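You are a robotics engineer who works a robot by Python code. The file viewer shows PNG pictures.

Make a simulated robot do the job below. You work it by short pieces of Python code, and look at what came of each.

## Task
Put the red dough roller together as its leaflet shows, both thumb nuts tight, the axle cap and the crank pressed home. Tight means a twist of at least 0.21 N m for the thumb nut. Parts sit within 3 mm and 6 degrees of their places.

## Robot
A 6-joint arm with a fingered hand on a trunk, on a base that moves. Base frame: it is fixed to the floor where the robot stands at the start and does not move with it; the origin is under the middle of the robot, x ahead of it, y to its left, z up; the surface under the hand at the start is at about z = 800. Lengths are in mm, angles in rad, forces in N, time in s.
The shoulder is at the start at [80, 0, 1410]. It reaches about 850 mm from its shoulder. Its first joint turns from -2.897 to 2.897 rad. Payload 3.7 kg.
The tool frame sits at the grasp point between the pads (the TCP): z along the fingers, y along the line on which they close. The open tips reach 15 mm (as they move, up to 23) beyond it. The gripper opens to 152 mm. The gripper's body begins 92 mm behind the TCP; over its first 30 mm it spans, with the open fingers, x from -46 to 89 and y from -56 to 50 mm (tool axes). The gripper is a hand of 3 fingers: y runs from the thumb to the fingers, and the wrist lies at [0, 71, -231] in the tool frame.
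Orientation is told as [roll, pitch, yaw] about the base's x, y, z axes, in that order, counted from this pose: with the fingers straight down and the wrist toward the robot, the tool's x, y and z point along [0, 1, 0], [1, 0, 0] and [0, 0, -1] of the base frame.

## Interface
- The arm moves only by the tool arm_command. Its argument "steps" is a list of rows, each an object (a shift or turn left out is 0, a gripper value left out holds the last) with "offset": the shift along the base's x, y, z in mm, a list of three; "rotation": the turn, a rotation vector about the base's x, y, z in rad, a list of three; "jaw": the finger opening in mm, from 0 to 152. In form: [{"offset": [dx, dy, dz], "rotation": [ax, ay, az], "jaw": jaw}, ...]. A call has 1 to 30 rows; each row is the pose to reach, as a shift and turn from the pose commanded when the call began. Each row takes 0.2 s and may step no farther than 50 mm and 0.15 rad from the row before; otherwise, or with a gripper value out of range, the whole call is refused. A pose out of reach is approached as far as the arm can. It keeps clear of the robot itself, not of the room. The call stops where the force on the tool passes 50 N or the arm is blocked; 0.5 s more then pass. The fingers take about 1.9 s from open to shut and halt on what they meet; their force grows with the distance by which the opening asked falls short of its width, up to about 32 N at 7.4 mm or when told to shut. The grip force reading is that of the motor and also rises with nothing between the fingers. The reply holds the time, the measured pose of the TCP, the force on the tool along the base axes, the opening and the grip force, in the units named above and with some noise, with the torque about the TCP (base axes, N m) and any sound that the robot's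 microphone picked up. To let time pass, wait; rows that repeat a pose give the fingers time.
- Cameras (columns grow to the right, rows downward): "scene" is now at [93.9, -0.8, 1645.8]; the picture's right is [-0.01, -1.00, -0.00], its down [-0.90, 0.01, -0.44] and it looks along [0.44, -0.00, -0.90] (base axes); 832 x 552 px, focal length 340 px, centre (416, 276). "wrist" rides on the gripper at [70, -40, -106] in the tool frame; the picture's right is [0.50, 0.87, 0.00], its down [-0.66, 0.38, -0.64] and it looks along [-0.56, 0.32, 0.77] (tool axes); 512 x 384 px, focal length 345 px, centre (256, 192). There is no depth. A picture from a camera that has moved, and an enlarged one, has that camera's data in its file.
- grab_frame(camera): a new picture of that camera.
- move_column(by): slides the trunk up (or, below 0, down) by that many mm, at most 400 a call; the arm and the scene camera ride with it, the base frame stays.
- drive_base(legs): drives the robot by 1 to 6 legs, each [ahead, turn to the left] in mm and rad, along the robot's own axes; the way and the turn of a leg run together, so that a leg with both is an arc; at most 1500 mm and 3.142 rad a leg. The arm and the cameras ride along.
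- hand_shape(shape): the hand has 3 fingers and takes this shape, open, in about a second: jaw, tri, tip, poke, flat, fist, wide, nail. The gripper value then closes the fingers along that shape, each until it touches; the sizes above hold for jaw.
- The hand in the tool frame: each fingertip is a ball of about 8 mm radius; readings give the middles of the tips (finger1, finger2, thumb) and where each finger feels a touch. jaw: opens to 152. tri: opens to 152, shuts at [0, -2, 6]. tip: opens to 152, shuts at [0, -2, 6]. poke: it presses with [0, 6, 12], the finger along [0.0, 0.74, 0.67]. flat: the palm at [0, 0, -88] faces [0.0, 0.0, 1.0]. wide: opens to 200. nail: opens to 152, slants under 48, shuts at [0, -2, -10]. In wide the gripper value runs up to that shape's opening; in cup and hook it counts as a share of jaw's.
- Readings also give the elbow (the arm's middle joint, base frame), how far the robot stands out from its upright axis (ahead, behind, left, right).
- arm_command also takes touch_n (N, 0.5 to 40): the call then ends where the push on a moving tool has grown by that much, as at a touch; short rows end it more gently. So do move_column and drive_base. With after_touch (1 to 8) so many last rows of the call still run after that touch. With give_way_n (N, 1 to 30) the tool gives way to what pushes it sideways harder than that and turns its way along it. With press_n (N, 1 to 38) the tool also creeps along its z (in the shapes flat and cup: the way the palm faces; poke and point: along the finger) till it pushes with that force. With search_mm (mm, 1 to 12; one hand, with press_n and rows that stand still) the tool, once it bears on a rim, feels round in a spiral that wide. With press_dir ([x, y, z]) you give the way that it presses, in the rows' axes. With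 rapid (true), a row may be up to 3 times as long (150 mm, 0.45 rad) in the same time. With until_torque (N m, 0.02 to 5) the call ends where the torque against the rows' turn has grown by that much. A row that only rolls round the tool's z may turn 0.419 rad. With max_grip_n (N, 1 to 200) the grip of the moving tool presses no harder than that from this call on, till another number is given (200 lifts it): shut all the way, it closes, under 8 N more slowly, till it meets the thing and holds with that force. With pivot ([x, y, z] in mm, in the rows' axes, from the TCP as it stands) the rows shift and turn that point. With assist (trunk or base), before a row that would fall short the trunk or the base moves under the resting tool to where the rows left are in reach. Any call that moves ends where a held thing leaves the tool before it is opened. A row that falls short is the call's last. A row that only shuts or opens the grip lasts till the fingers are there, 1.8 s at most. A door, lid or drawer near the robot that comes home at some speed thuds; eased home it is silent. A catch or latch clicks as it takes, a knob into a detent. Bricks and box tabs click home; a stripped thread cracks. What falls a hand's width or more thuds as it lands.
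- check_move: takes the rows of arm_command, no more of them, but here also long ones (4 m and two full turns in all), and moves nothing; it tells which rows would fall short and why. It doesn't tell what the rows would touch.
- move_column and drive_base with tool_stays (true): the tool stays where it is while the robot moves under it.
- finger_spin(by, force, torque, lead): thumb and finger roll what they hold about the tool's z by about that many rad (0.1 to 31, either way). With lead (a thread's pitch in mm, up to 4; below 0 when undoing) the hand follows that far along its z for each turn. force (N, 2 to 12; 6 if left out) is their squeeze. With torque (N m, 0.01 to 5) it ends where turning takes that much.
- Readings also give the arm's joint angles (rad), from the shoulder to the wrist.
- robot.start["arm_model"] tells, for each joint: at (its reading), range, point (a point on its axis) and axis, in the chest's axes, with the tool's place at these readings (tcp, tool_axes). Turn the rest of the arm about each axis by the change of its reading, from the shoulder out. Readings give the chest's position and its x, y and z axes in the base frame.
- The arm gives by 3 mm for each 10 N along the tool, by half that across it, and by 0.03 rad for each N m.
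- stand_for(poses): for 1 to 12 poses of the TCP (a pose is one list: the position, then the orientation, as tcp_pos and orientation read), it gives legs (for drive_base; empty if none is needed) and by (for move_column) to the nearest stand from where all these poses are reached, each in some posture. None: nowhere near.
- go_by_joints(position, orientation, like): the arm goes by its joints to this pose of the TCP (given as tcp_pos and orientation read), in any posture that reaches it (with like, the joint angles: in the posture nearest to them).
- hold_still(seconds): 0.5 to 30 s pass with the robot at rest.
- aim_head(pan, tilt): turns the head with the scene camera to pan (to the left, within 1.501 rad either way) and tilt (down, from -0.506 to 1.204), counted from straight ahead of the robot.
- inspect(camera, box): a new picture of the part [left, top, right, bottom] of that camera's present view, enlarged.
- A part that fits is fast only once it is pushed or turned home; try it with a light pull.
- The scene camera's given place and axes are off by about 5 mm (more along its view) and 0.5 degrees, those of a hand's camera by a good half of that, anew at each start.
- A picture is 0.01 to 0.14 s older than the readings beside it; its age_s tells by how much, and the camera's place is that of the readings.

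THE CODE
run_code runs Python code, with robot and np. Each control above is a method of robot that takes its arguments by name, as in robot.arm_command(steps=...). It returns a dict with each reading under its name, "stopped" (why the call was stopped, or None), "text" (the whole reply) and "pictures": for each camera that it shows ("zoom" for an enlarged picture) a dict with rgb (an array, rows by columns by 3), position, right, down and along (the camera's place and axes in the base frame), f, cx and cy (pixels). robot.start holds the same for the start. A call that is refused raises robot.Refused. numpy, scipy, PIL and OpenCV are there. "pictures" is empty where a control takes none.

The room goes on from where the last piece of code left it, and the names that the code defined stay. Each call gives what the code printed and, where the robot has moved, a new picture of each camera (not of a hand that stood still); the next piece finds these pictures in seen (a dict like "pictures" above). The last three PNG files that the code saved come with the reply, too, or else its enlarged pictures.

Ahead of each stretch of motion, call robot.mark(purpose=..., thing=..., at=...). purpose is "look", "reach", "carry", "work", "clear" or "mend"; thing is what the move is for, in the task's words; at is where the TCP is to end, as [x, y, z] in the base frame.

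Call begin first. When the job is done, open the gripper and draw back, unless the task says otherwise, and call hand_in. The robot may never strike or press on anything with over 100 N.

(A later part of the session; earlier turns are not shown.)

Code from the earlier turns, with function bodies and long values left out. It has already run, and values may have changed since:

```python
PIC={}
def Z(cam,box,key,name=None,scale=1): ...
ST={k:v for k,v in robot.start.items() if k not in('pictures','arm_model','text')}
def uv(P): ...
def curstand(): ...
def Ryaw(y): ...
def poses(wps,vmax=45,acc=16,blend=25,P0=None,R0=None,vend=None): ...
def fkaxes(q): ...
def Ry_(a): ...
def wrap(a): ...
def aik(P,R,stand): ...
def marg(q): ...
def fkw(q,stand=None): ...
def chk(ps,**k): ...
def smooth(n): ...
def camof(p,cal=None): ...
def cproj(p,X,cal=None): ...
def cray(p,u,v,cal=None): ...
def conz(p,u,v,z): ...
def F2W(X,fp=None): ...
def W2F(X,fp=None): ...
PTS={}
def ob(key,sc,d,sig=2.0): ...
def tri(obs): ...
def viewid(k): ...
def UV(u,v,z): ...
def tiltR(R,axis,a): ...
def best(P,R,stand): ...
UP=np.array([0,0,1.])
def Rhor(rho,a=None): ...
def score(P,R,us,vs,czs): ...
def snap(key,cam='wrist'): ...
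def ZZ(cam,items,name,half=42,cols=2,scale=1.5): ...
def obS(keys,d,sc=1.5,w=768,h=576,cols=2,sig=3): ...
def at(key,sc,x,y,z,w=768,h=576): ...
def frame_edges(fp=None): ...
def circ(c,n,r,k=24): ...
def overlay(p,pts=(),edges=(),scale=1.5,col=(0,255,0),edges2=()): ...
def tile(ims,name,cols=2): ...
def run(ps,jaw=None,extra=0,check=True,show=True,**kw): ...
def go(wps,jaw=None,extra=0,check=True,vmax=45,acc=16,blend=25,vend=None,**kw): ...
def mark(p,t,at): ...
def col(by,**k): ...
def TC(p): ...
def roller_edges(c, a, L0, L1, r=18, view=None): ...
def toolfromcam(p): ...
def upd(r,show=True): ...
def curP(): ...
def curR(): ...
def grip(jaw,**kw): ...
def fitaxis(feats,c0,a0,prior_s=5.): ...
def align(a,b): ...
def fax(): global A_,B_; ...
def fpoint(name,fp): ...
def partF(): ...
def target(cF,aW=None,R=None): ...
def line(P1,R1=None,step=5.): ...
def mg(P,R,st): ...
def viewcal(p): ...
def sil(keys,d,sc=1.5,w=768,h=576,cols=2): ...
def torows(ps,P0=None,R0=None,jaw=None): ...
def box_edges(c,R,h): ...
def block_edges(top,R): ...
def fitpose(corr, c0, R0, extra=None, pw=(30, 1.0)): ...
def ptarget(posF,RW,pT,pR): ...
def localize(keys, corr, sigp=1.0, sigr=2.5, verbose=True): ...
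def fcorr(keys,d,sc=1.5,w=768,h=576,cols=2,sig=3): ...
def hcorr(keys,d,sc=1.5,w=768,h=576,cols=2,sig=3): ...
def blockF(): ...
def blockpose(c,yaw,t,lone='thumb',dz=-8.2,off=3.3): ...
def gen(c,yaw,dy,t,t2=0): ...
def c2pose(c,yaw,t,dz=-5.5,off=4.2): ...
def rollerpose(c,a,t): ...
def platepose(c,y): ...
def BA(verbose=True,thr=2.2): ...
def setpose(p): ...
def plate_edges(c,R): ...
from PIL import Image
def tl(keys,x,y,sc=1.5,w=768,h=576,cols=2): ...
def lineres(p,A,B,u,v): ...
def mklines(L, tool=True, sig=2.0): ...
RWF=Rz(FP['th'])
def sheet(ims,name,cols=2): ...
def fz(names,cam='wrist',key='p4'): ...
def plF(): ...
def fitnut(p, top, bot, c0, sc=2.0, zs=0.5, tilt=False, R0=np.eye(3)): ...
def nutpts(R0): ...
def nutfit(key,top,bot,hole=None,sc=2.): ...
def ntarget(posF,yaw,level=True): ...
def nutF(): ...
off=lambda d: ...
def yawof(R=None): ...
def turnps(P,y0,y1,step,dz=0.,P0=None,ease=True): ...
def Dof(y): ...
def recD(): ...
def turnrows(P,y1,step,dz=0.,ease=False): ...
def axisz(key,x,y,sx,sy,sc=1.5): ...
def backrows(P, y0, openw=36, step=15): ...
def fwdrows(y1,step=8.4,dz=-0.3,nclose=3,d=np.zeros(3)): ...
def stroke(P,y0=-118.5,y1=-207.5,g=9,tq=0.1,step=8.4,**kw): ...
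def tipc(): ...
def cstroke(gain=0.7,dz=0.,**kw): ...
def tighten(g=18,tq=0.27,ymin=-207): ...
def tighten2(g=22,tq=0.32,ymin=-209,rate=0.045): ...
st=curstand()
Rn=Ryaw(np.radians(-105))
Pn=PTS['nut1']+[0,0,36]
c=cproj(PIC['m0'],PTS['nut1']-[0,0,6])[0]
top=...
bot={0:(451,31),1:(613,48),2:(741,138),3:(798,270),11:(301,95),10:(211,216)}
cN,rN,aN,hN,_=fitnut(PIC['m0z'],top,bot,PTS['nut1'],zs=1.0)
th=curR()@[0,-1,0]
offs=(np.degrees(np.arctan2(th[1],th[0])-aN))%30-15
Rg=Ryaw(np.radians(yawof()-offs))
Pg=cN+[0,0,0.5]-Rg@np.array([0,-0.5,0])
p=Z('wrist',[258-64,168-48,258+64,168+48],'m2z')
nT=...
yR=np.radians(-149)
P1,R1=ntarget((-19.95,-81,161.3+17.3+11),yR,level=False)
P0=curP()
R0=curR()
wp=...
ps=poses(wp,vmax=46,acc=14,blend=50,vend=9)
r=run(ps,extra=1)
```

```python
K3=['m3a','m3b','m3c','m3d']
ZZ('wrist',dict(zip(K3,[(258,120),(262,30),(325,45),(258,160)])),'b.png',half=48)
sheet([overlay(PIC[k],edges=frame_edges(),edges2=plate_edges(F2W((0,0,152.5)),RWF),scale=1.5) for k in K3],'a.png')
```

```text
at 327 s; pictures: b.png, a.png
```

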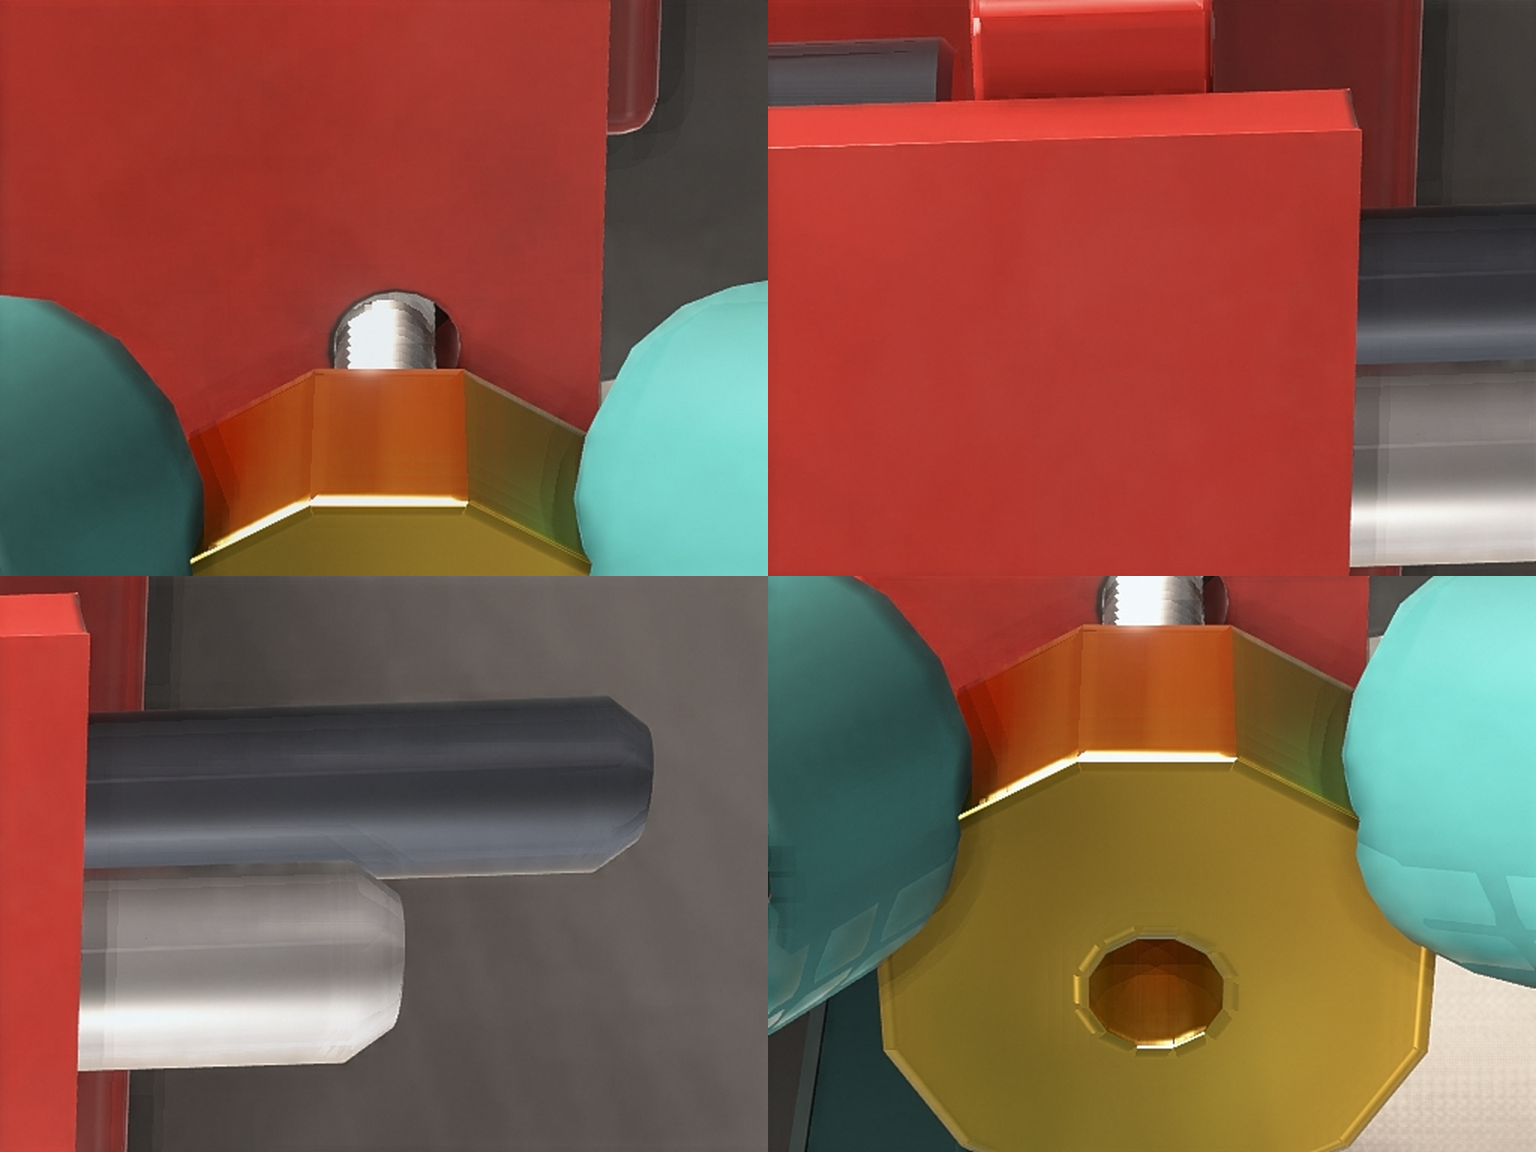

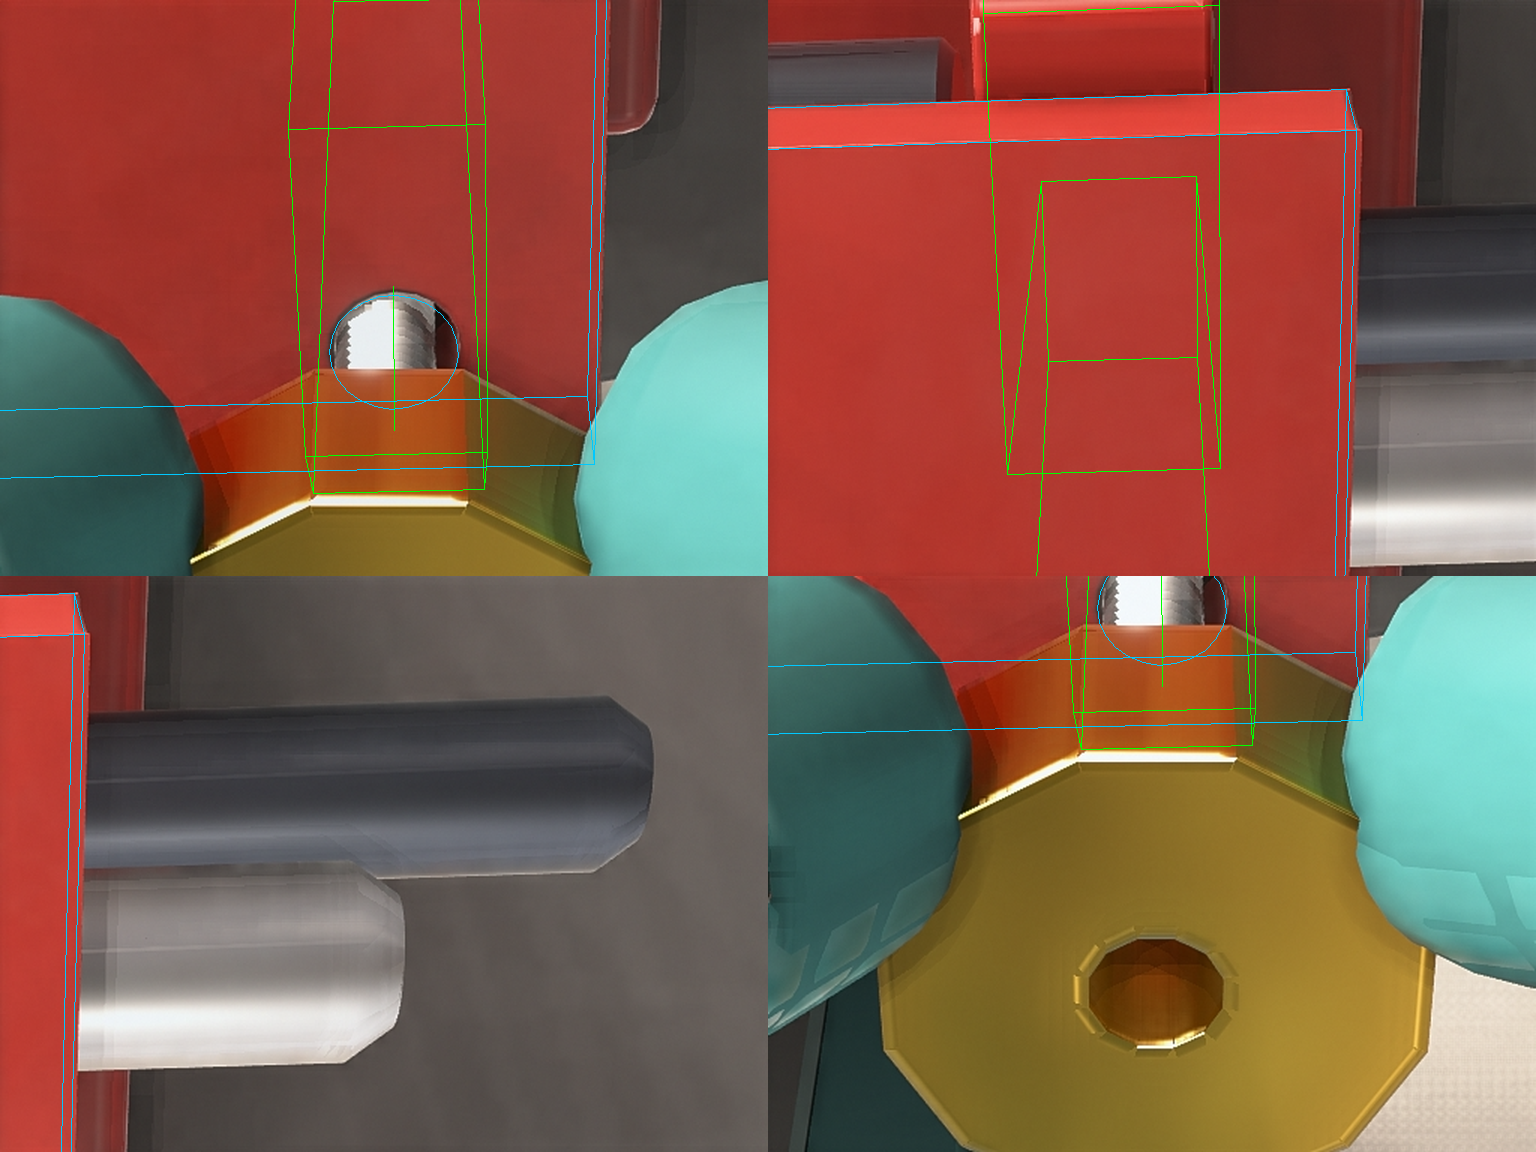

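```python
corr=fcorr(K3,[('F.R.top.i.f',(972,13)),('F.R.top.o.f',(1213,6))])+fcorr(K3,[(F2W((-19.95,-81,152.5)),(385,344))],sig=4)
localize(K3,corr); print(nutF())
Pd=F2W((-19.95,-81,184))-curR()@nT; R1=curR()
mark('carry','thumb nut',Pd-[0,0,11])
ps=[(Pd,R1)]+[(Pd-[0,0,2.0*k],R1) for k in range(1,8)]
r=run(ps,touch_n=2.5)
print(nutF())
snap('m4')
K3=['m4a','m4b','m4c','m4d']
ZZ('wrist',dict(zip(K3,[(258,120),(262,30),(335,55),(258,160)])),'b.png',half=48)
```

```text
view res [ 0.9 -0.1 -1.  -0.4  0.3  0.9] err [ 0.4  0.3 -0.7 -0.4  0.5 -0.2] shift [ 0.11 -0.45  0.75]
(array([-19.93, -81.28, 190.47]), array([ 0.56, -0.44]))
t 329.5 stop: stopped in row 8: the force on the tool changed by as much as was asked; the commanded pose now lies on the row's line, as far along as the tool got | P [ 376.6 -262.5  982.4] ori [ 0.003  0.004 -2.598] F [-0.2, 0.5, 0.2] T [-0.01, -0.02, 0.01] w 23.7 gf 7.4
    {'touch': [[12.0, 7.1, 6.5], [-10.9, 6.3, 5.6], [0.0, -14.5, 5.8]], "joints allow a turn about the tool's z of": [1.396, -0.175], 'stopped in row 8': "the force on the tool changed by as much as was asked; the commanded pose now lies on the row's line, as far along as the tool got"}
(array([-20.27, -80.33, 173.54]), array([ 0.41, -0.34]))
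at 330 s; pictures: scene, wrist, b.png
```

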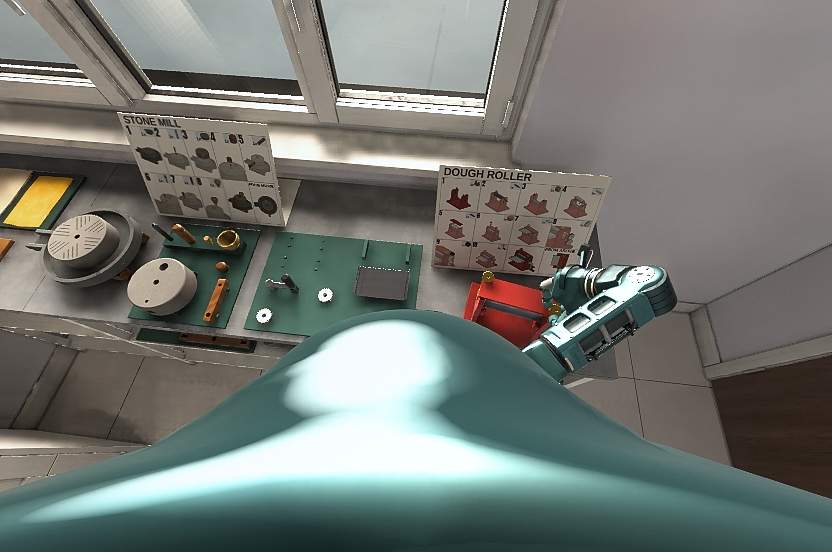

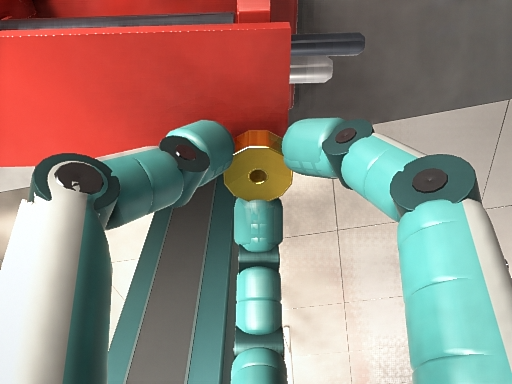

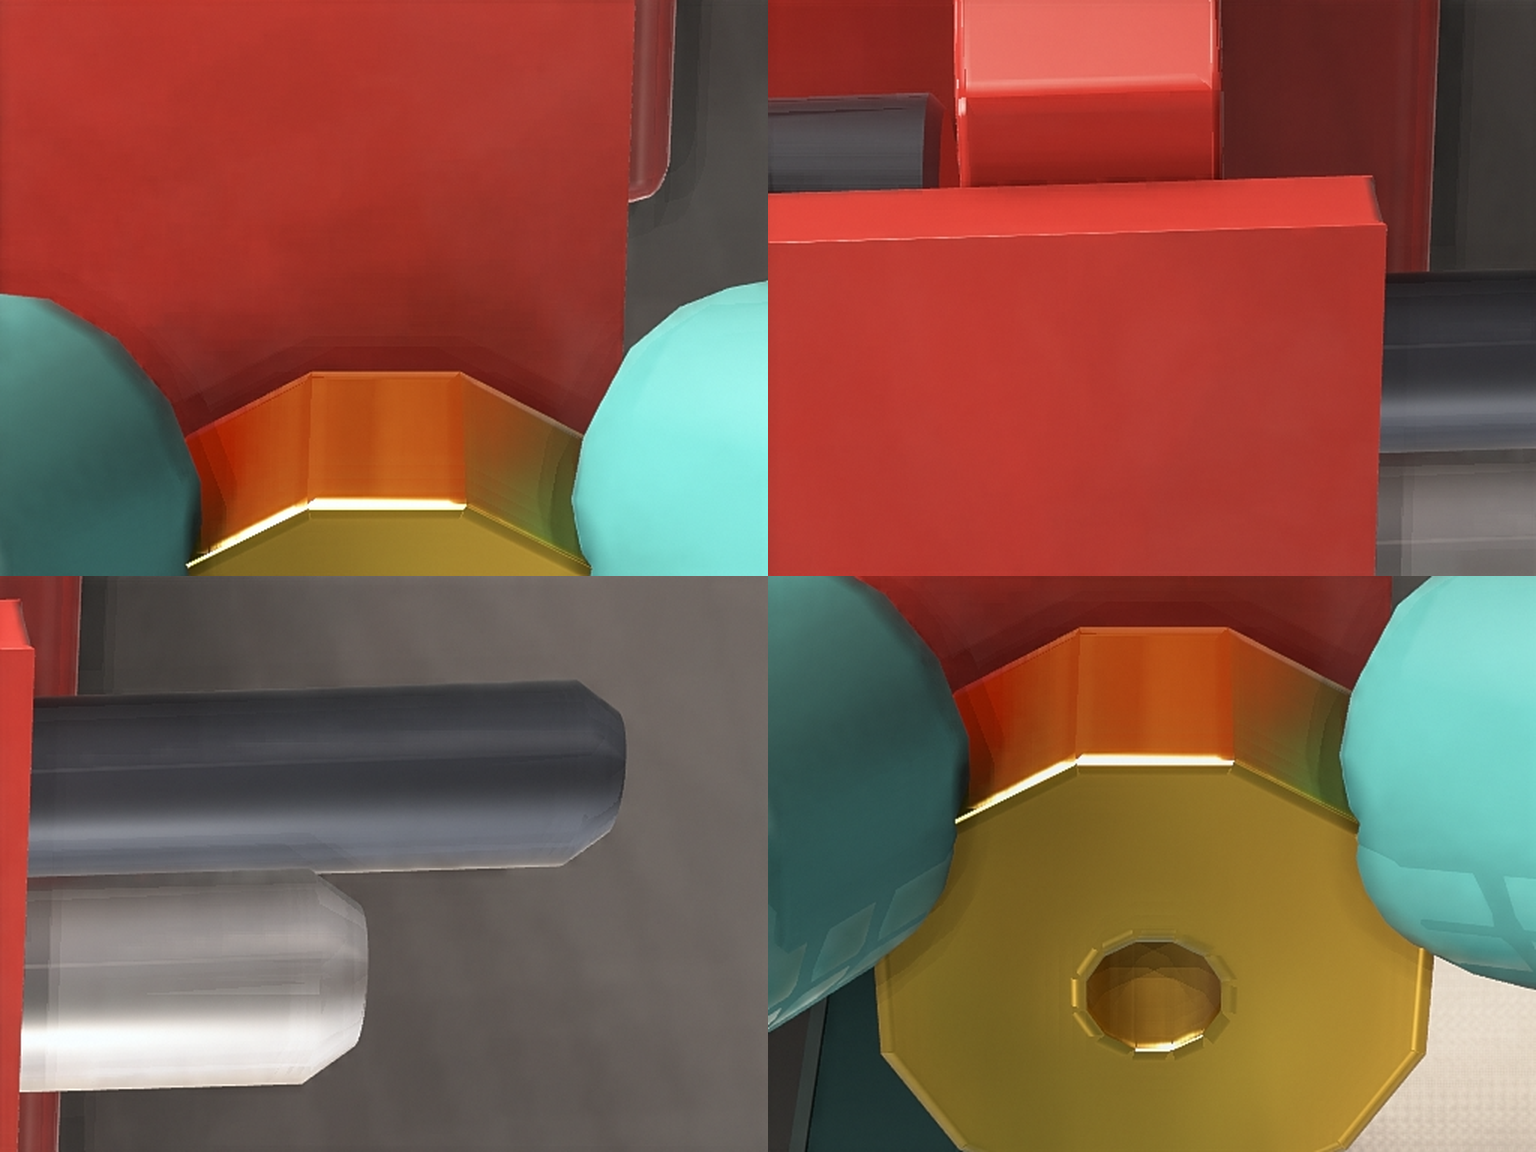

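```python
for y1 in (-226,-228,-230,-232,-140,-138,-136):
    print(y1,robot.check_move(steps=[{'rotation':[0,0,float(np.radians(y1-yawof())*k/10)]} for k in range(1,11)])['text'][:60].replace('\n',' '))
mark('work','thumb nut',F2W((-19.95,-81,169.5)))
n=10; y=yawof()
r=upd(robot.arm_command(steps=[{'rotation':[0,0,float(np.radians(-228.5-y)*k/n)]} for k in range(1,n+1)],press_n=2.5,max_grip_n=9,until_torque=0.12)); print(r['fingertips'],W2F(curP()))
def fwdrows(y1,step=8.4,dz=-0.3,nclose=3,d=np.zeros(3)):
    y=yawof(); n=int(np.ceil(abs(y1-y)/step))
    rows=[{'offset':[0,0,0],'rotation':[0,0,-0.002*k],'jaw':0.} for k in range(1,nclose+1)]
    for k in range(1,n+1): rows.append({'offset':[0,0,0],'rotation':[0,0,float(np.radians(y1-y)*k/n)]})
    return rows
if not r['stopped']:
  for k in range(3):
    r=cstroke(dz=0.3 if k==0 else -0.25,y0=-139,y1=-228.5,step=12.9)
    if r['stopped'] or r['wrist_torque'][2]>0.12: break
```

```text
-226 every row is in reach fingertips at the last pose, as now be
-228 every row is in reach fingertips at the last pose, as now be
-230 every row is in reach fingertips at the last pose, as now be
-232 every row is in reach fingertips at the last pose, as now be
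-140 every row is in reach fingertips at the last pose, as now be
-138 every row is in reach fingertips at the last pose, as now be
-136 every row is in reach fingertips at the last pose, as now be
t 332.0 stop: None | P [ 378.2 -263.3  982.8] ori [-0.003  0.002  2.287] F [-0.4, 0.9, 0.9] T [-0.01, -0.01, 0.05] w 23.1 gf 8.6
    {'touch': [[12.1, 6.9, 5.6], [-11.1, 6.3, 5.9], [0.1, -14.5, 5.9]], "joints allow a turn about the tool's z of": [0.0, -1.571]}
[[15.7, 10.4, 6.0], [-16.0, 9.2, 6.4], [0.4, -19.5, 6.0]] [-19.302 -80.081 173.774]
corr [ 0.1 -0.3  0.3]
back 333.9 None [-19.8 -81.6 173.6] -138.8 [0.3, -1.0, -0.2]
t 336.9 stop: None | P [ 378.3 -264.1  982.4] ori [ 0.001 -0.     2.295] F [0.8, 0.0, -2.1] T [0.01, -0.01, 0.02] w 24.3 gf 8.8
    {'touch': [[12.1, 6.6, 6.3], [-12.0, 6.9, 6.5], [0.5, -14.0, 5.9]], "joints allow a turn about the tool's z of": [0.0, -1.571]}
   [[17.0, 10.1, 6.1], [-16.7, 9.9, 5.8], [0.2, -19.0, 6.0]] [-18.8 -80.8 173.3] -228.5
corr [-0.2  0.1 -0.2]
back 338.7 None [-21.5 -79.9 173.1] -139.1 [0.4, -0.1, -0.1]
t 341.3 stop: None | P [ 377.6 -263.9  982. ] ori [0.002 0.004 2.293] F [0.3, 2.7, 0.0] T [0.02, 0.04, 0.03] w 25.1 gf 8.7
    {'touch': [[10.8, 7.0, 6.0], [-11.8, 6.3, 5.7], [0.4, -14.2, 5.8]], "joints allow a turn about the tool's z of": [0.0, -1.571]}
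   [[17.2, 10.5, 6.2], [-16.4, 9.5, 6.1], [-0.3, -21.0, 6.3]] [-19.6 -80.9 172.9] -228.6
corr [ 0.1 -0.6 -0.2]
back 343.3 None [-19.9 -81.4 172.7] -138.8 [1.1, -0.4, 0.4]
t 345.8 stop: None | P [ 376.8 -264.5  981.4] ori [-0.005 -0.001  2.292] F [-0.3, 1.1, 1.1] T [0.0, 0.0, 0.0] w 21.8 gf 6.5
    {'touch': [[11.1, 6.8, 5.7], [-12.4, 5.7, 5.8], [0.6, -14.1, 5.7]], "joints allow a turn about the tool's z of": [0.0, -1.571]}
   [[17.6, 10.1, 5.7], [-16.9, 10.3, 6.7], [-0.1, -20.8, 6.5]] [-20.  -81.8 172.3] -228.7
at 346 s; pictures: scene, wrist
```

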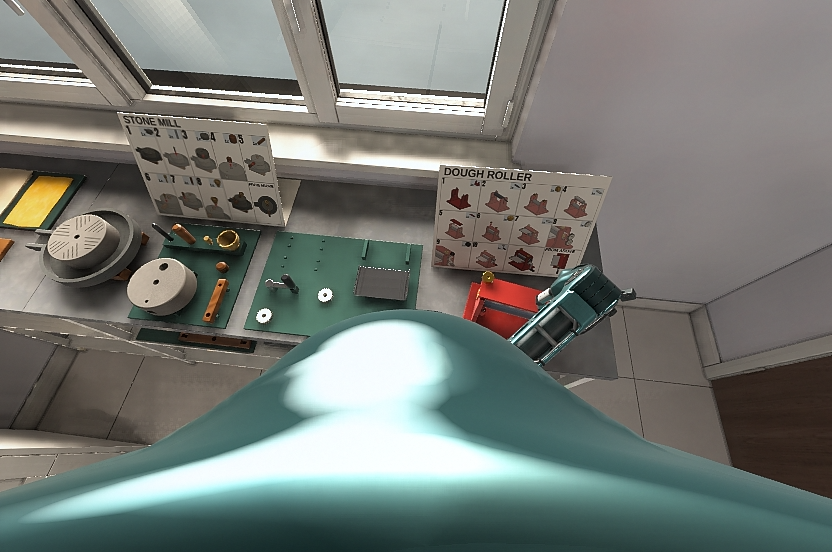

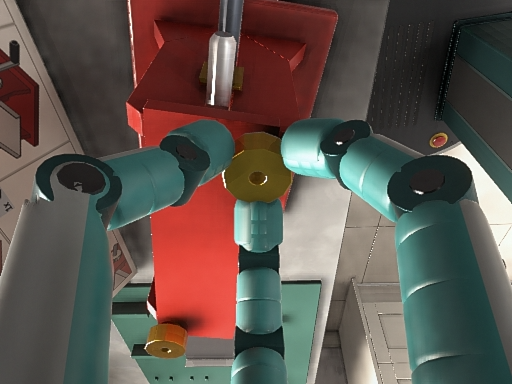

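```python
snap('m5')
K3=['m5a','m5b','m5c','m5d']
ZZ('wrist',dict(zip(K3,[(222,75),(160,105),(290,45),(258,168)])),'b.png',half=48)
ZZ('wrist',{'m5e':(168,335),'m5f':(228,20)},'a.png',half=32)
```

```text
at 346 s; pictures: b.png, a.png
```

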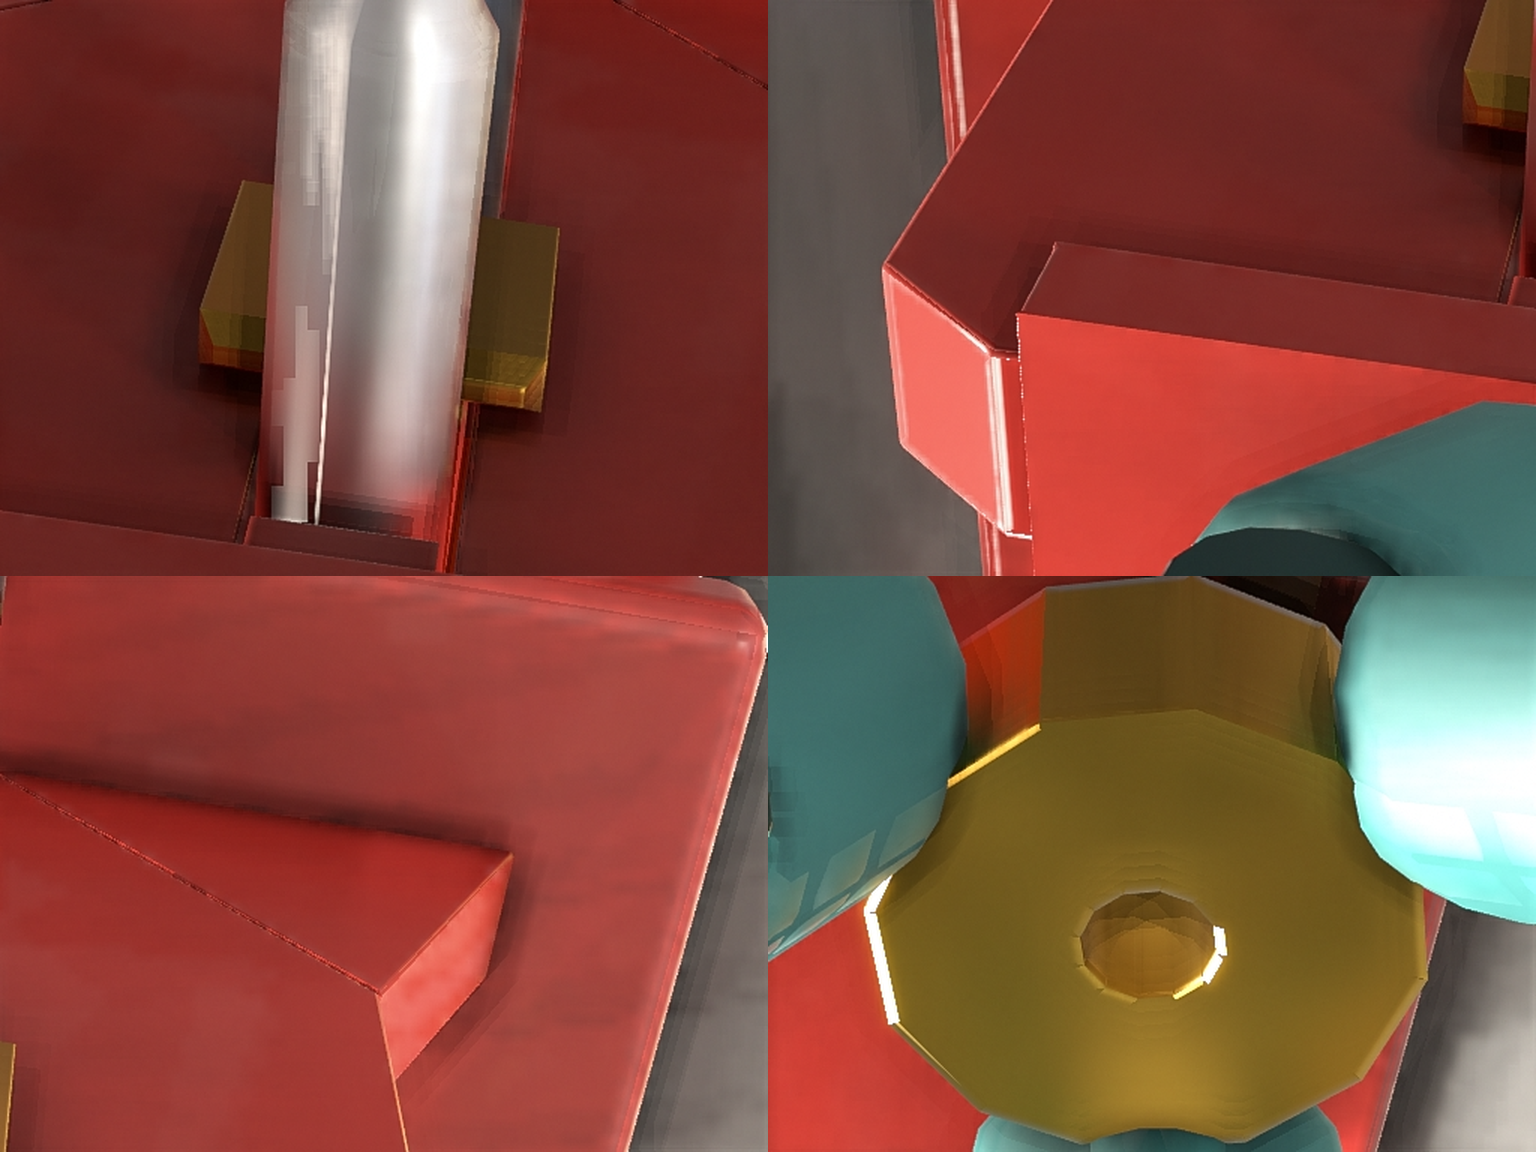

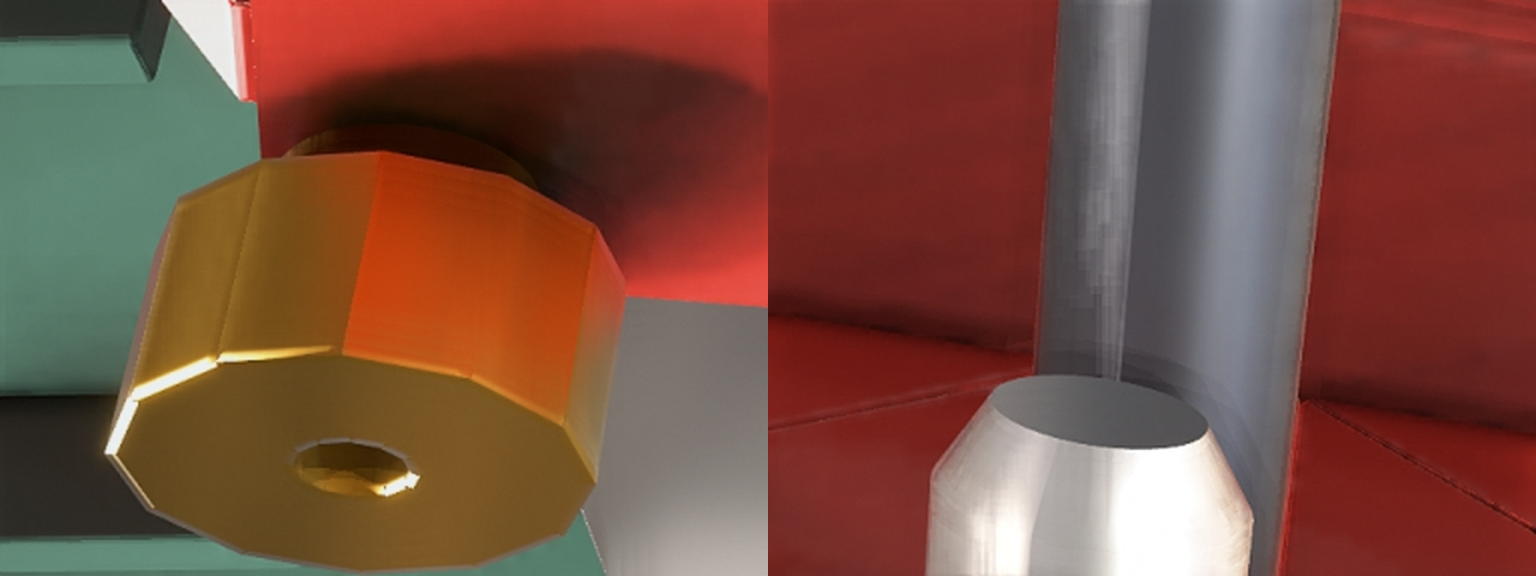

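```python
corr=fcorr(K3,[('F.R.ch.o.f',(883,266)),('F.R.ch.i.f',(901,444)),('F.R.top.o.f',(992,350)),('F.R.top.i.f',(1009,536)),('F.R.knee.o.n',(379,993)),('F.R.foot.o.n',(513,854))])
localize(K3,corr)
print(axisz('m5d',1150-768,945-576,-19.95,-81), W2F(curP()))
for k in range(8):
    r=cstroke(dz=-0.25,y0=-139,y1=-228.5,step=12.9)
    if r['stopped'] or r['wrist_torque'][2]>0.12: break
snap('m6')
K3=['m6a','m6b','m6c','m6d']
ZZ('wrist',dict(zip(K3,[(222,75),(160,105),(290,45),(258,168)])),'b.png',half=48)
```

```text
view res [ 0.5 -0.9  0.7  0.7 -0.1  0.2 -1.  -0.1 -0.4  0.1  0.3  0. ] err [ 0.   0.4  0.4 -1.1  0.2  0.5] shift [-0.18  0.71  0.05]
(np.float64(172.55), np.float64(1.1)) [-20.186 -81.098 172.379]
corr [ 0.1 -0.3 -0.2]
back 347.6 None [-19.8 -81.6 172. ] -138.8 [-0.1, 0.0, -0.5]
t 350.1 stop: None | P [ 375.7 -264.4  981.9] ori [0.002 0.    2.291] F [-1.5, 1.3, -0.3] T [0.02, 0.01, 0.02] w 24.5 gf 6.3
    {'touch': [[10.0, 7.8, 5.5], [-14.6, 6.4, 6.6], [-0.8, -14.6, 5.8]], "joints allow a turn about the tool's z of": [0.0, -1.571]}
   [[15.7, 8.8, 5.7], [-17.7, 10.3, 6.9], [0.4, -20.0, 5.4]] [-21.  -82.2 172.8] -228.7
corr [ 0.9  0.5 -0.2]
back 351.9 None [-20.5 -79.9 173.5] -138.7 [-0.6, -0.7, -0.3]
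t 354.4 stop: None | P [ 377.6 -265.   981.6] ori [0.006 0.002 2.288] F [-2.4, 1.2, 0.3] T [0.0, 0.02, 0.02] w 23.6 gf 8.0
    {'touch': [[12.4, 5.9, 5.7], [-12.1, 8.2, 5.8], [-0.8, -12.9, 5.7]], "joints allow a turn about the tool's z of": [0.0, -1.571]}
   [[17.6, 9.6, 6.0], [-17.1, 9.7, 5.7], [-0.8, -18.6, 5.9]] [-19.  -81.9 172.5] -228.9
corr [-0.7  0.4 -0.2]
back 356.3 None [-19.6 -80.9 172. ] -138.7 [-0.1, -0.5, -0.8]
t 358.7 stop: None | P [ 377.8 -263.   980.9] ori [-0.002 -0.006  2.292] F [0.3, 0.7, 0.5] T [0.01, -0.02, 0.0] w 23.8 gf 5.7
    {'touch': [[11.8, 6.0, 5.7], [-11.4, 6.6, 5.9], [-0.2, -13.3, 6.1]], "joints allow a turn about the tool's z of": [0.0, -1.571]}
   [[17.0, 9.9, 5.4], [-16.7, 10.5, 6.1], [-0.4, -19.8, 6.3]] [-19.8 -80.  171.8] -228.7
corr [ 0.1  0.  -0.2]
back 361.2 None [-20.3 -81.7 170.1] -139.0 [-1.1, 0.3, -0.1]
t 363.7 stop: None | P [ 377.2 -264.3  979.4] ori [-0.002  0.001  2.292] F [-3.4, 2.2, 0.1] T [0.01, 0.03, 0.05] w 25.2 gf 9.0
    {'touch': [[10.5, 7.7, 6.3], [-12.0, 6.9, 6.0], [0.5, -13.2, 5.1]], "joints allow a turn about the tool's z of": [0.0, -1.571]}
   [[15.3, 8.6, 6.7], [-17.1, 9.5, 5.8], [0.0, -18.9, 4.8]] [-19.8 -81.4 170.3] -228.7
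corr [ 0.4  0.6 -0.2]
back 365.6 None [-19.5 -80.5 172. ] -138.5 [0.2, -0.8, -0.5]
t 368.0 stop: None | P [ 376.8 -264.3  980. ] ori [-0.002  0.004  2.287] F [-2.0, 0.2, -0.3] T [0.03, 0.0, 0.04] w 23.1 gf 9.2
    {'touch': [[10.8, 6.5, 5.5], [-12.0, 7.0, 5.7], [-0.1, -13.4, 6.1]], "joints allow a turn about the tool's z of": [0.0, -1.571]}
   [[17.4, 9.8, 6.1], [-17.0, 9.5, 5.8], [-0.3, -18.9, 6.6]] [-20.1 -81.6 170.9] -229.0
corr [-0.6  0.2 -0.2]
back 369.8 None [-18.7 -81.2 170.4] -138.4 [-1.0, 0.2, -0.7]
t 372.2 stop: None | P [ 377.1 -264.1  979.9] ori [ 0.003 -0.005  2.288] F [0.4, 2.5, -0.9] T [-0.01, -0.02, 0.01] w 24.0 gf 7.4
    {'touch': [[11.3, 7.5, 6.1], [-11.6, 5.6, 5.8], [1.6, -14.6, 6.0]], "joints allow a turn about the tool's z of": [0.0, -1.571]}
   [[17.7, 10.4, 5.4], [-17.1, 9.9, 5.3], [-0.7, -19.3, 6.3]] [-19.9 -81.3 170.8] -228.9
corr [-0.5  0.3 -0.2]
back 374.2 None [-21.4 -79.1 171.3] -138.7 [-0.5, -1.1, 0.7]
t 376.8 stop: None | P [ 378.2 -264.2  979.9] ori [-0.001  0.006  2.286] F [2.2, 1.6, 0.3] T [0.0, 0.02, 0.0] w 23.2 gf 8.9
    {'touch': [[12.2, 8.1, 6.4], [-12.5, 6.0, 5.6], [1.0, -13.1, 6.4]], "joints allow a turn about the tool's z of": [0.0, -1.571]}
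   [[17.0, 9.8, 5.7], [-17.5, 10.0, 6.1], [-0.5, -19.0, 6.0]] [-18.8 -80.9 170.9] -229.0
corr [ 0.1  0.6 -0.2]
back 378.8 None [-20.7 -79.9 170.9] -138.5 [0.2, 0.7, -0.2]
t 381.3 stop: None | P [ 377.4 -263.2  978.4] ori [-0.002  0.002  2.289] F [0.5, -1.1, -0.1] T [-0.02, -0.01, 0.01] w 23.2 gf 8.9
    {'touch': [[11.5, 8.3, 7.1], [-11.9, 6.4, 6.1], [0.8, -13.5, 6.2]], "joints allow a turn about the tool's z of": [0.0, -1.571]}
   [[16.2, 10.1, 5.2], [-16.1, 10.5, 6.5], [-0.3, -20.7, 6.1]] [-20.1 -80.4 169.3] -228.8
at 381 s; pictures: scene, wrist, b.png
```

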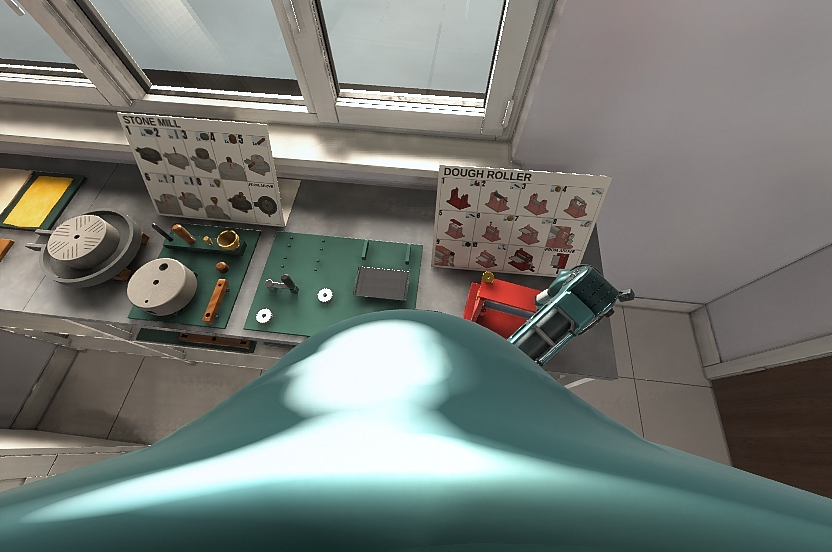

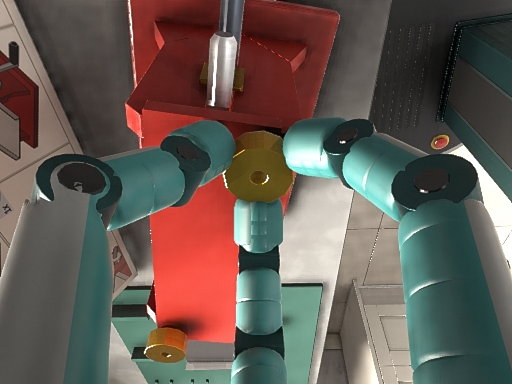

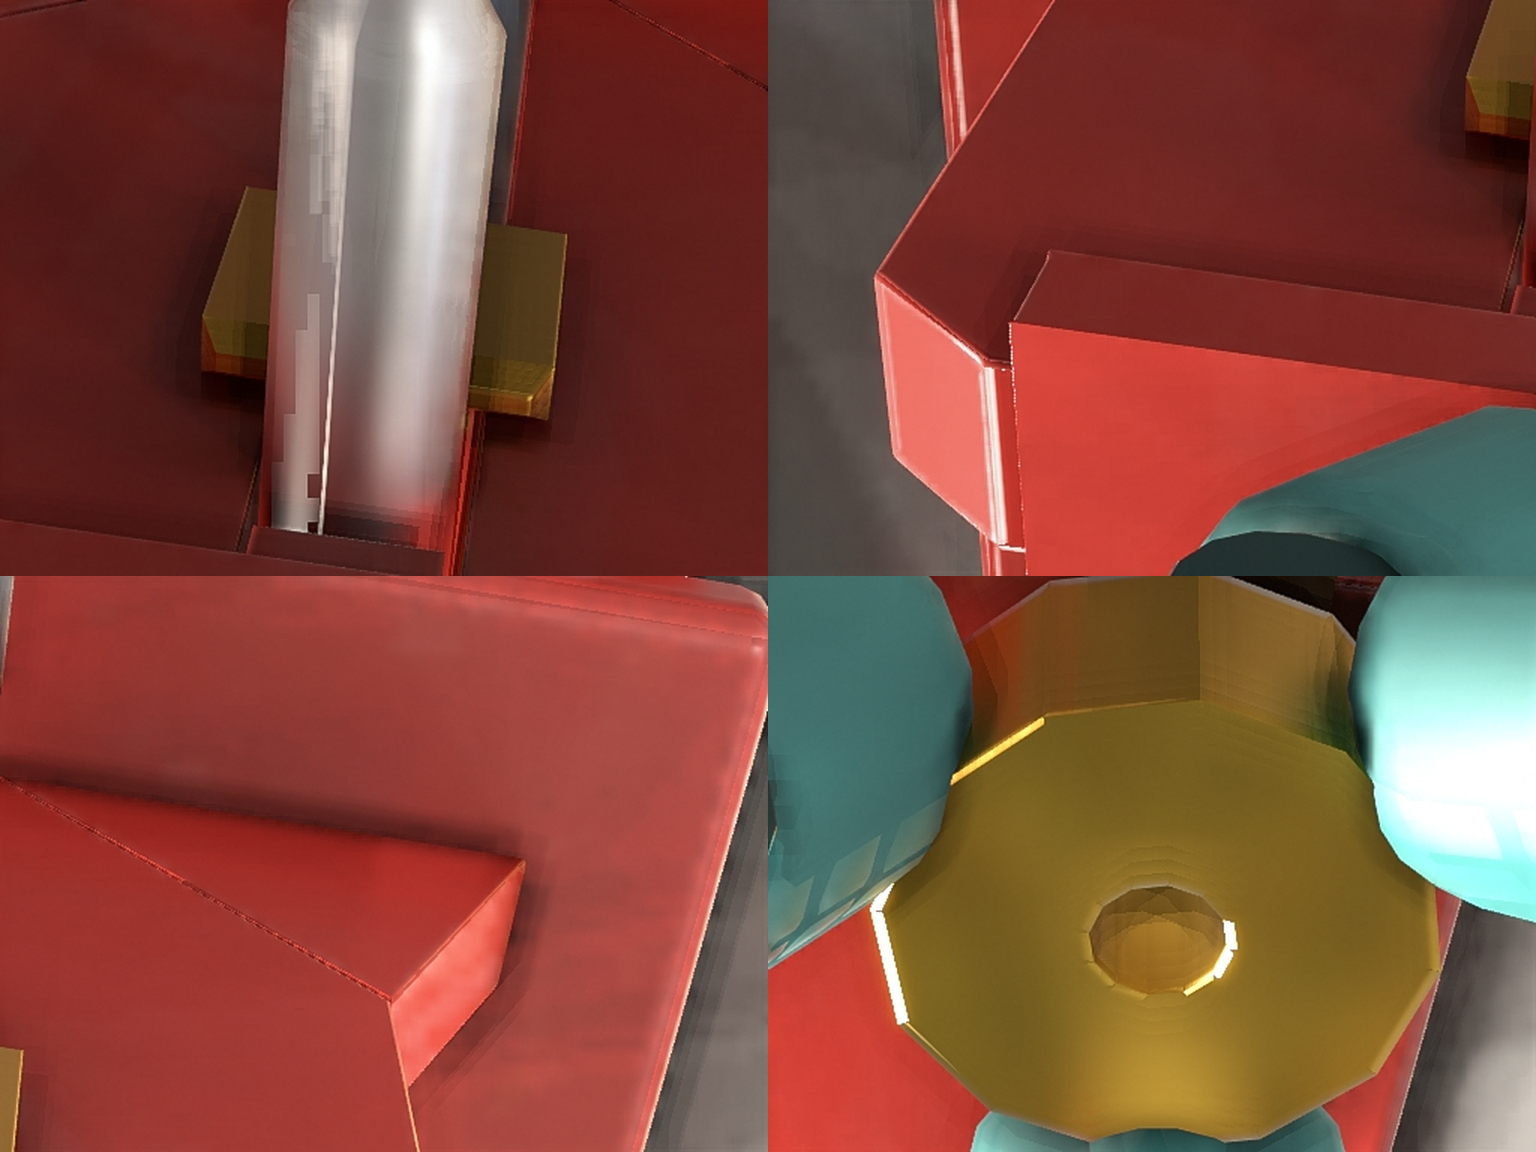

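```python
corr=fcorr(K3,[('F.R.ch.o.f',(875,276)),('F.R.ch.i.f',(892,454)),('F.R.top.o.f',(985,361)),('F.R.top.i.f',(1001,547)),('F.R.knee.o.n',(390,1001)),('F.R.foot.o.n',(524,862))])
localize(K3,corr)
print(axisz('m6d',1159-768,940-576,-19.95,-81), W2F(curP()))
for k in range(7):
    r=cstroke(dz=-0.15,y0=-139,y1=-228.5,step=12.9,tq=0.09)
    if r['stopped'] or r['wrist_torque'][2]>0.09: break
```

```text
view res [ 0.3 -1.3  1.1  1.3 -0.4 -0.1 -0.7  0.5 -0.6 -0.1  0.3 -0.3] err [-0.2  0.5 -0.1  0.3  0.2 -1. ] shift [0.1  0.26 0.36]
(np.float64(170.7), np.float64(2.6)) [-19.968 -80.097 169.692]
corr [ 0.6 -0.6 -0.2]
back 383.2 None [-18.5 -80.1 169. ] -138.7 [0.1, 0.0, 0.3]
t 385.7 stop: None | P [ 377.5 -264.2  978. ] ori [ 0.006 -0.006  2.285] F [-2.3, -1.3, -0.9] T [-0.01, 0.01, 0.02] w 23.8 gf 9.1
    {'touch': [[11.4, 7.2, 5.7], [-13.4, 6.3, 5.7], [1.1, -13.9, 6.1]], "joints allow a turn about the tool's z of": [0.0, -1.571]}
   [[16.8, 10.1, 6.4], [-16.7, 9.5, 5.9], [0.5, -20.4, 6.0]] [-19.5 -81.2 168.9] -229.1
corr [-0.  -0.6 -0.2]
back 387.6 None [-21.2 -81.2 170. ] -138.6 [0.4, 0.9, 0.0]
t 390.7 stop: None | P [ 376.9 -263.1  978.7] ori [-0.005  0.002  2.296] F [2.3, -1.4, -2.7] T [-0.05, -0.04, 0.01] w 24.9 gf 8.5
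    {'touch': [[11.1, 8.5, 5.8], [-11.1, 5.7, 6.3], [1.4, -14.5, 6.3]], "joints allow a turn about the tool's z of": [0.0, -1.571]}
   [[16.2, 10.0, 5.9], [-17.0, 10.5, 6.2], [-0.3, -20.1, 6.0]] [-20.5 -80.5 169.6] -228.4
corr [ 0.7 -0.1 -0.2]
back 393.1 None [-21.5 -80.  171.3] -139.1 [1.0, 0.9, 0.1]
t 396.1 stop: None | P [ 376.6 -265.   977.7] ori [0.008 0.002 2.296] F [-0.6, -4.2, 0.3] T [-0.01, -0.01, 0.04] w 24.6 gf 8.4
    {'touch': [[12.0, 7.9, 5.8], [-13.1, 5.0, 5.7], [1.1, -13.2, 4.7]], "joints allow a turn about the tool's z of": [0.0, -1.571]}
   [[17.3, 10.3, 6.3], [-17.4, 10.0, 7.0], [-0.3, -18.9, 5.9]] [-20.  -82.4 168.6] -228.5
corr [-0.4  0.  -0.2]
back 398.4 None [-18.5 -80.2 169.4] -139.0 [0.1, -0.9, 0.2]
t 401.0 stop: None | P [ 377.3 -264.1  977.5] ori [-0.007 -0.008  2.296] F [-1.5, -0.7, 0.3] T [-0.06, 0.02, 0.05] w 23.2 gf 8.9
    {'touch': [[10.9, 6.5, 5.7], [-13.5, 5.4, 5.6], [1.1, -14.3, 5.5]], "joints allow a turn about the tool's z of": [0.0, -1.571]}
   [[17.4, 10.7, 6.1], [-17.1, 10.2, 5.8], [0.6, -19.2, 7.1]] [-19.7 -81.2 168.4] -228.4
corr [-0.6  0.1 -0.2]
back 402.9 None [-20.2 -80.3 170.5] -139.0 [0.3, 0.4, 0.3]
t 405.3 stop: None | P [ 377.1 -263.6  979.5] ori [-0.002  0.007  2.293] F [0.2, 0.1, 0.8] T [-0.02, -0.05, 0.06] w 22.7 gf 8.3
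    {'touch': [[12.2, 8.7, 5.7], [-12.0, 5.8, 6.7], [1.0, -13.5, 6.8]], "joints allow a turn about the tool's z of": [0.0, -1.571]}
   [[17.1, 10.7, 6.7], [-16.9, 9.7, 6.6], [0.0, -19.4, 5.1]] [-20.1 -80.9 170.4] -228.6
corr [-0.3 -0.  -0.2]
back 407.2 None [-21.8 -80.9 171. ] -138.7 [-1.0, 0.4, -0.4]
t 409.2 stop: stopped in row 7: the torque grew by the amount asked; the commanded pose is now the measured one | P [ 376.7 -264.8  977.6] ori [ 0.002 -0.005 -3.128] F [0.3, 0.8, 0.0] T [0.04, -0.01, 0.02] w 25.5 gf 9.2
    {'touch': [[10.5, 5.2, 4.9], [-12.2, 7.3, 4.6], [0.5, -14.5, 6.0]], "joints allow a turn about the tool's z of": [0.873, -0.698], 'stopped in row 7': 'the torque grew by the amount asked; the commanded pose is now the measured one'}
   [[16.1, 9.2, 4.7], [-17.2, 10.9, 5.1], [0.2, -20.1, 6.0]] [-20.  -82.1 168.5] -179.2
at 409 s; pictures: scene, wrist
```

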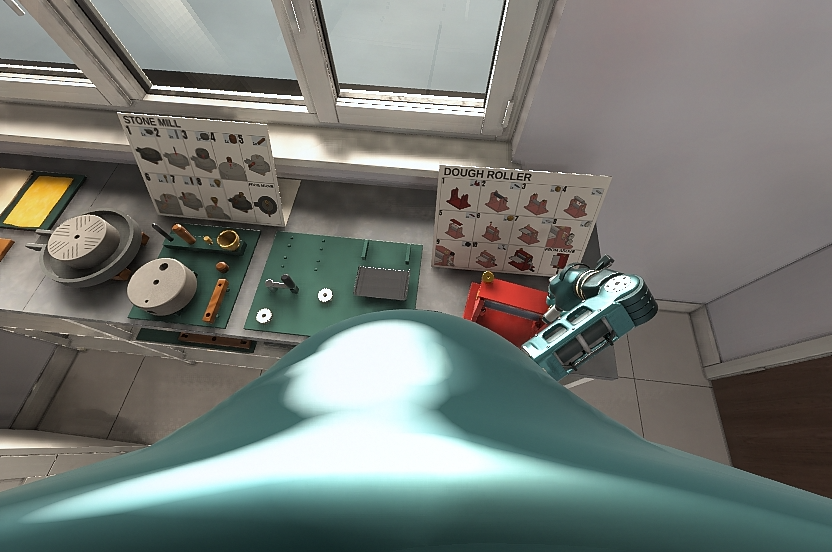

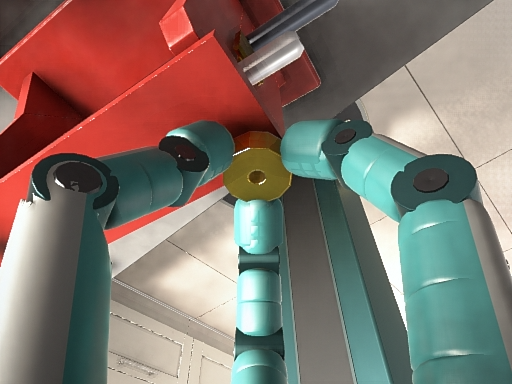

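```python
d=0.7*(curR()@tipc()+0.12*np.array(ST['contact_force'])); d[2]=0.3
r=upd(robot.arm_command(steps=backrows(curP()+d,-141)))
Z('wrist',[258-64,168-48,258+64,168+48],'m7z')
r=tighten2(g=22,tq=0.32,ymin=-231,rate=0.06)
Z('wrist',[258-64,168-48,258+64,168+48],'m8z')
sheet([overlay(PIC[k],scale=1.5) for k in ('m7z','m8z')],'a.png')
```

```text
t 410.5 stop: None | P [ 376.3 -264.1  978.5] ori [-0.005  0.001 -2.464] F [0.8, -0.6, -0.6] T [0.02, 0.0, 0.04] w 35.2 gf 0.0
    {"joints allow a turn about the tool's z of": [1.571, 0.0]}
t 417.8 stop: stopped in row 26: the torque grew by the amount asked; the commanded pose is now the measured one | P [ 378.6 -262.7  978.6] ori [-0.005  0.001  2.58 ] F [2.4, 0.2, -1.0] T [-0.03, -0.01, 0.23] w 24.2 gf 21.9
    {'touch': [[12.3, 6.9, 5.8], [-12.2, 7.1, 4.6], [0.6, -12.6, 4.9]], "joints allow a turn about the tool's z of": [0.349, -1.222], 'stopped in row 26': 'the torque grew by the amount asked; the commanded pose is now the measured one'}
-141.19214144122859 -> -212.19538495909083 [[17.0, 10.3, 4.8], [-16.3, 9.1, 5.1], [-0.3, -18.1, 4.4]]
at 418 s; pictures: scene, wrist, a.png
```

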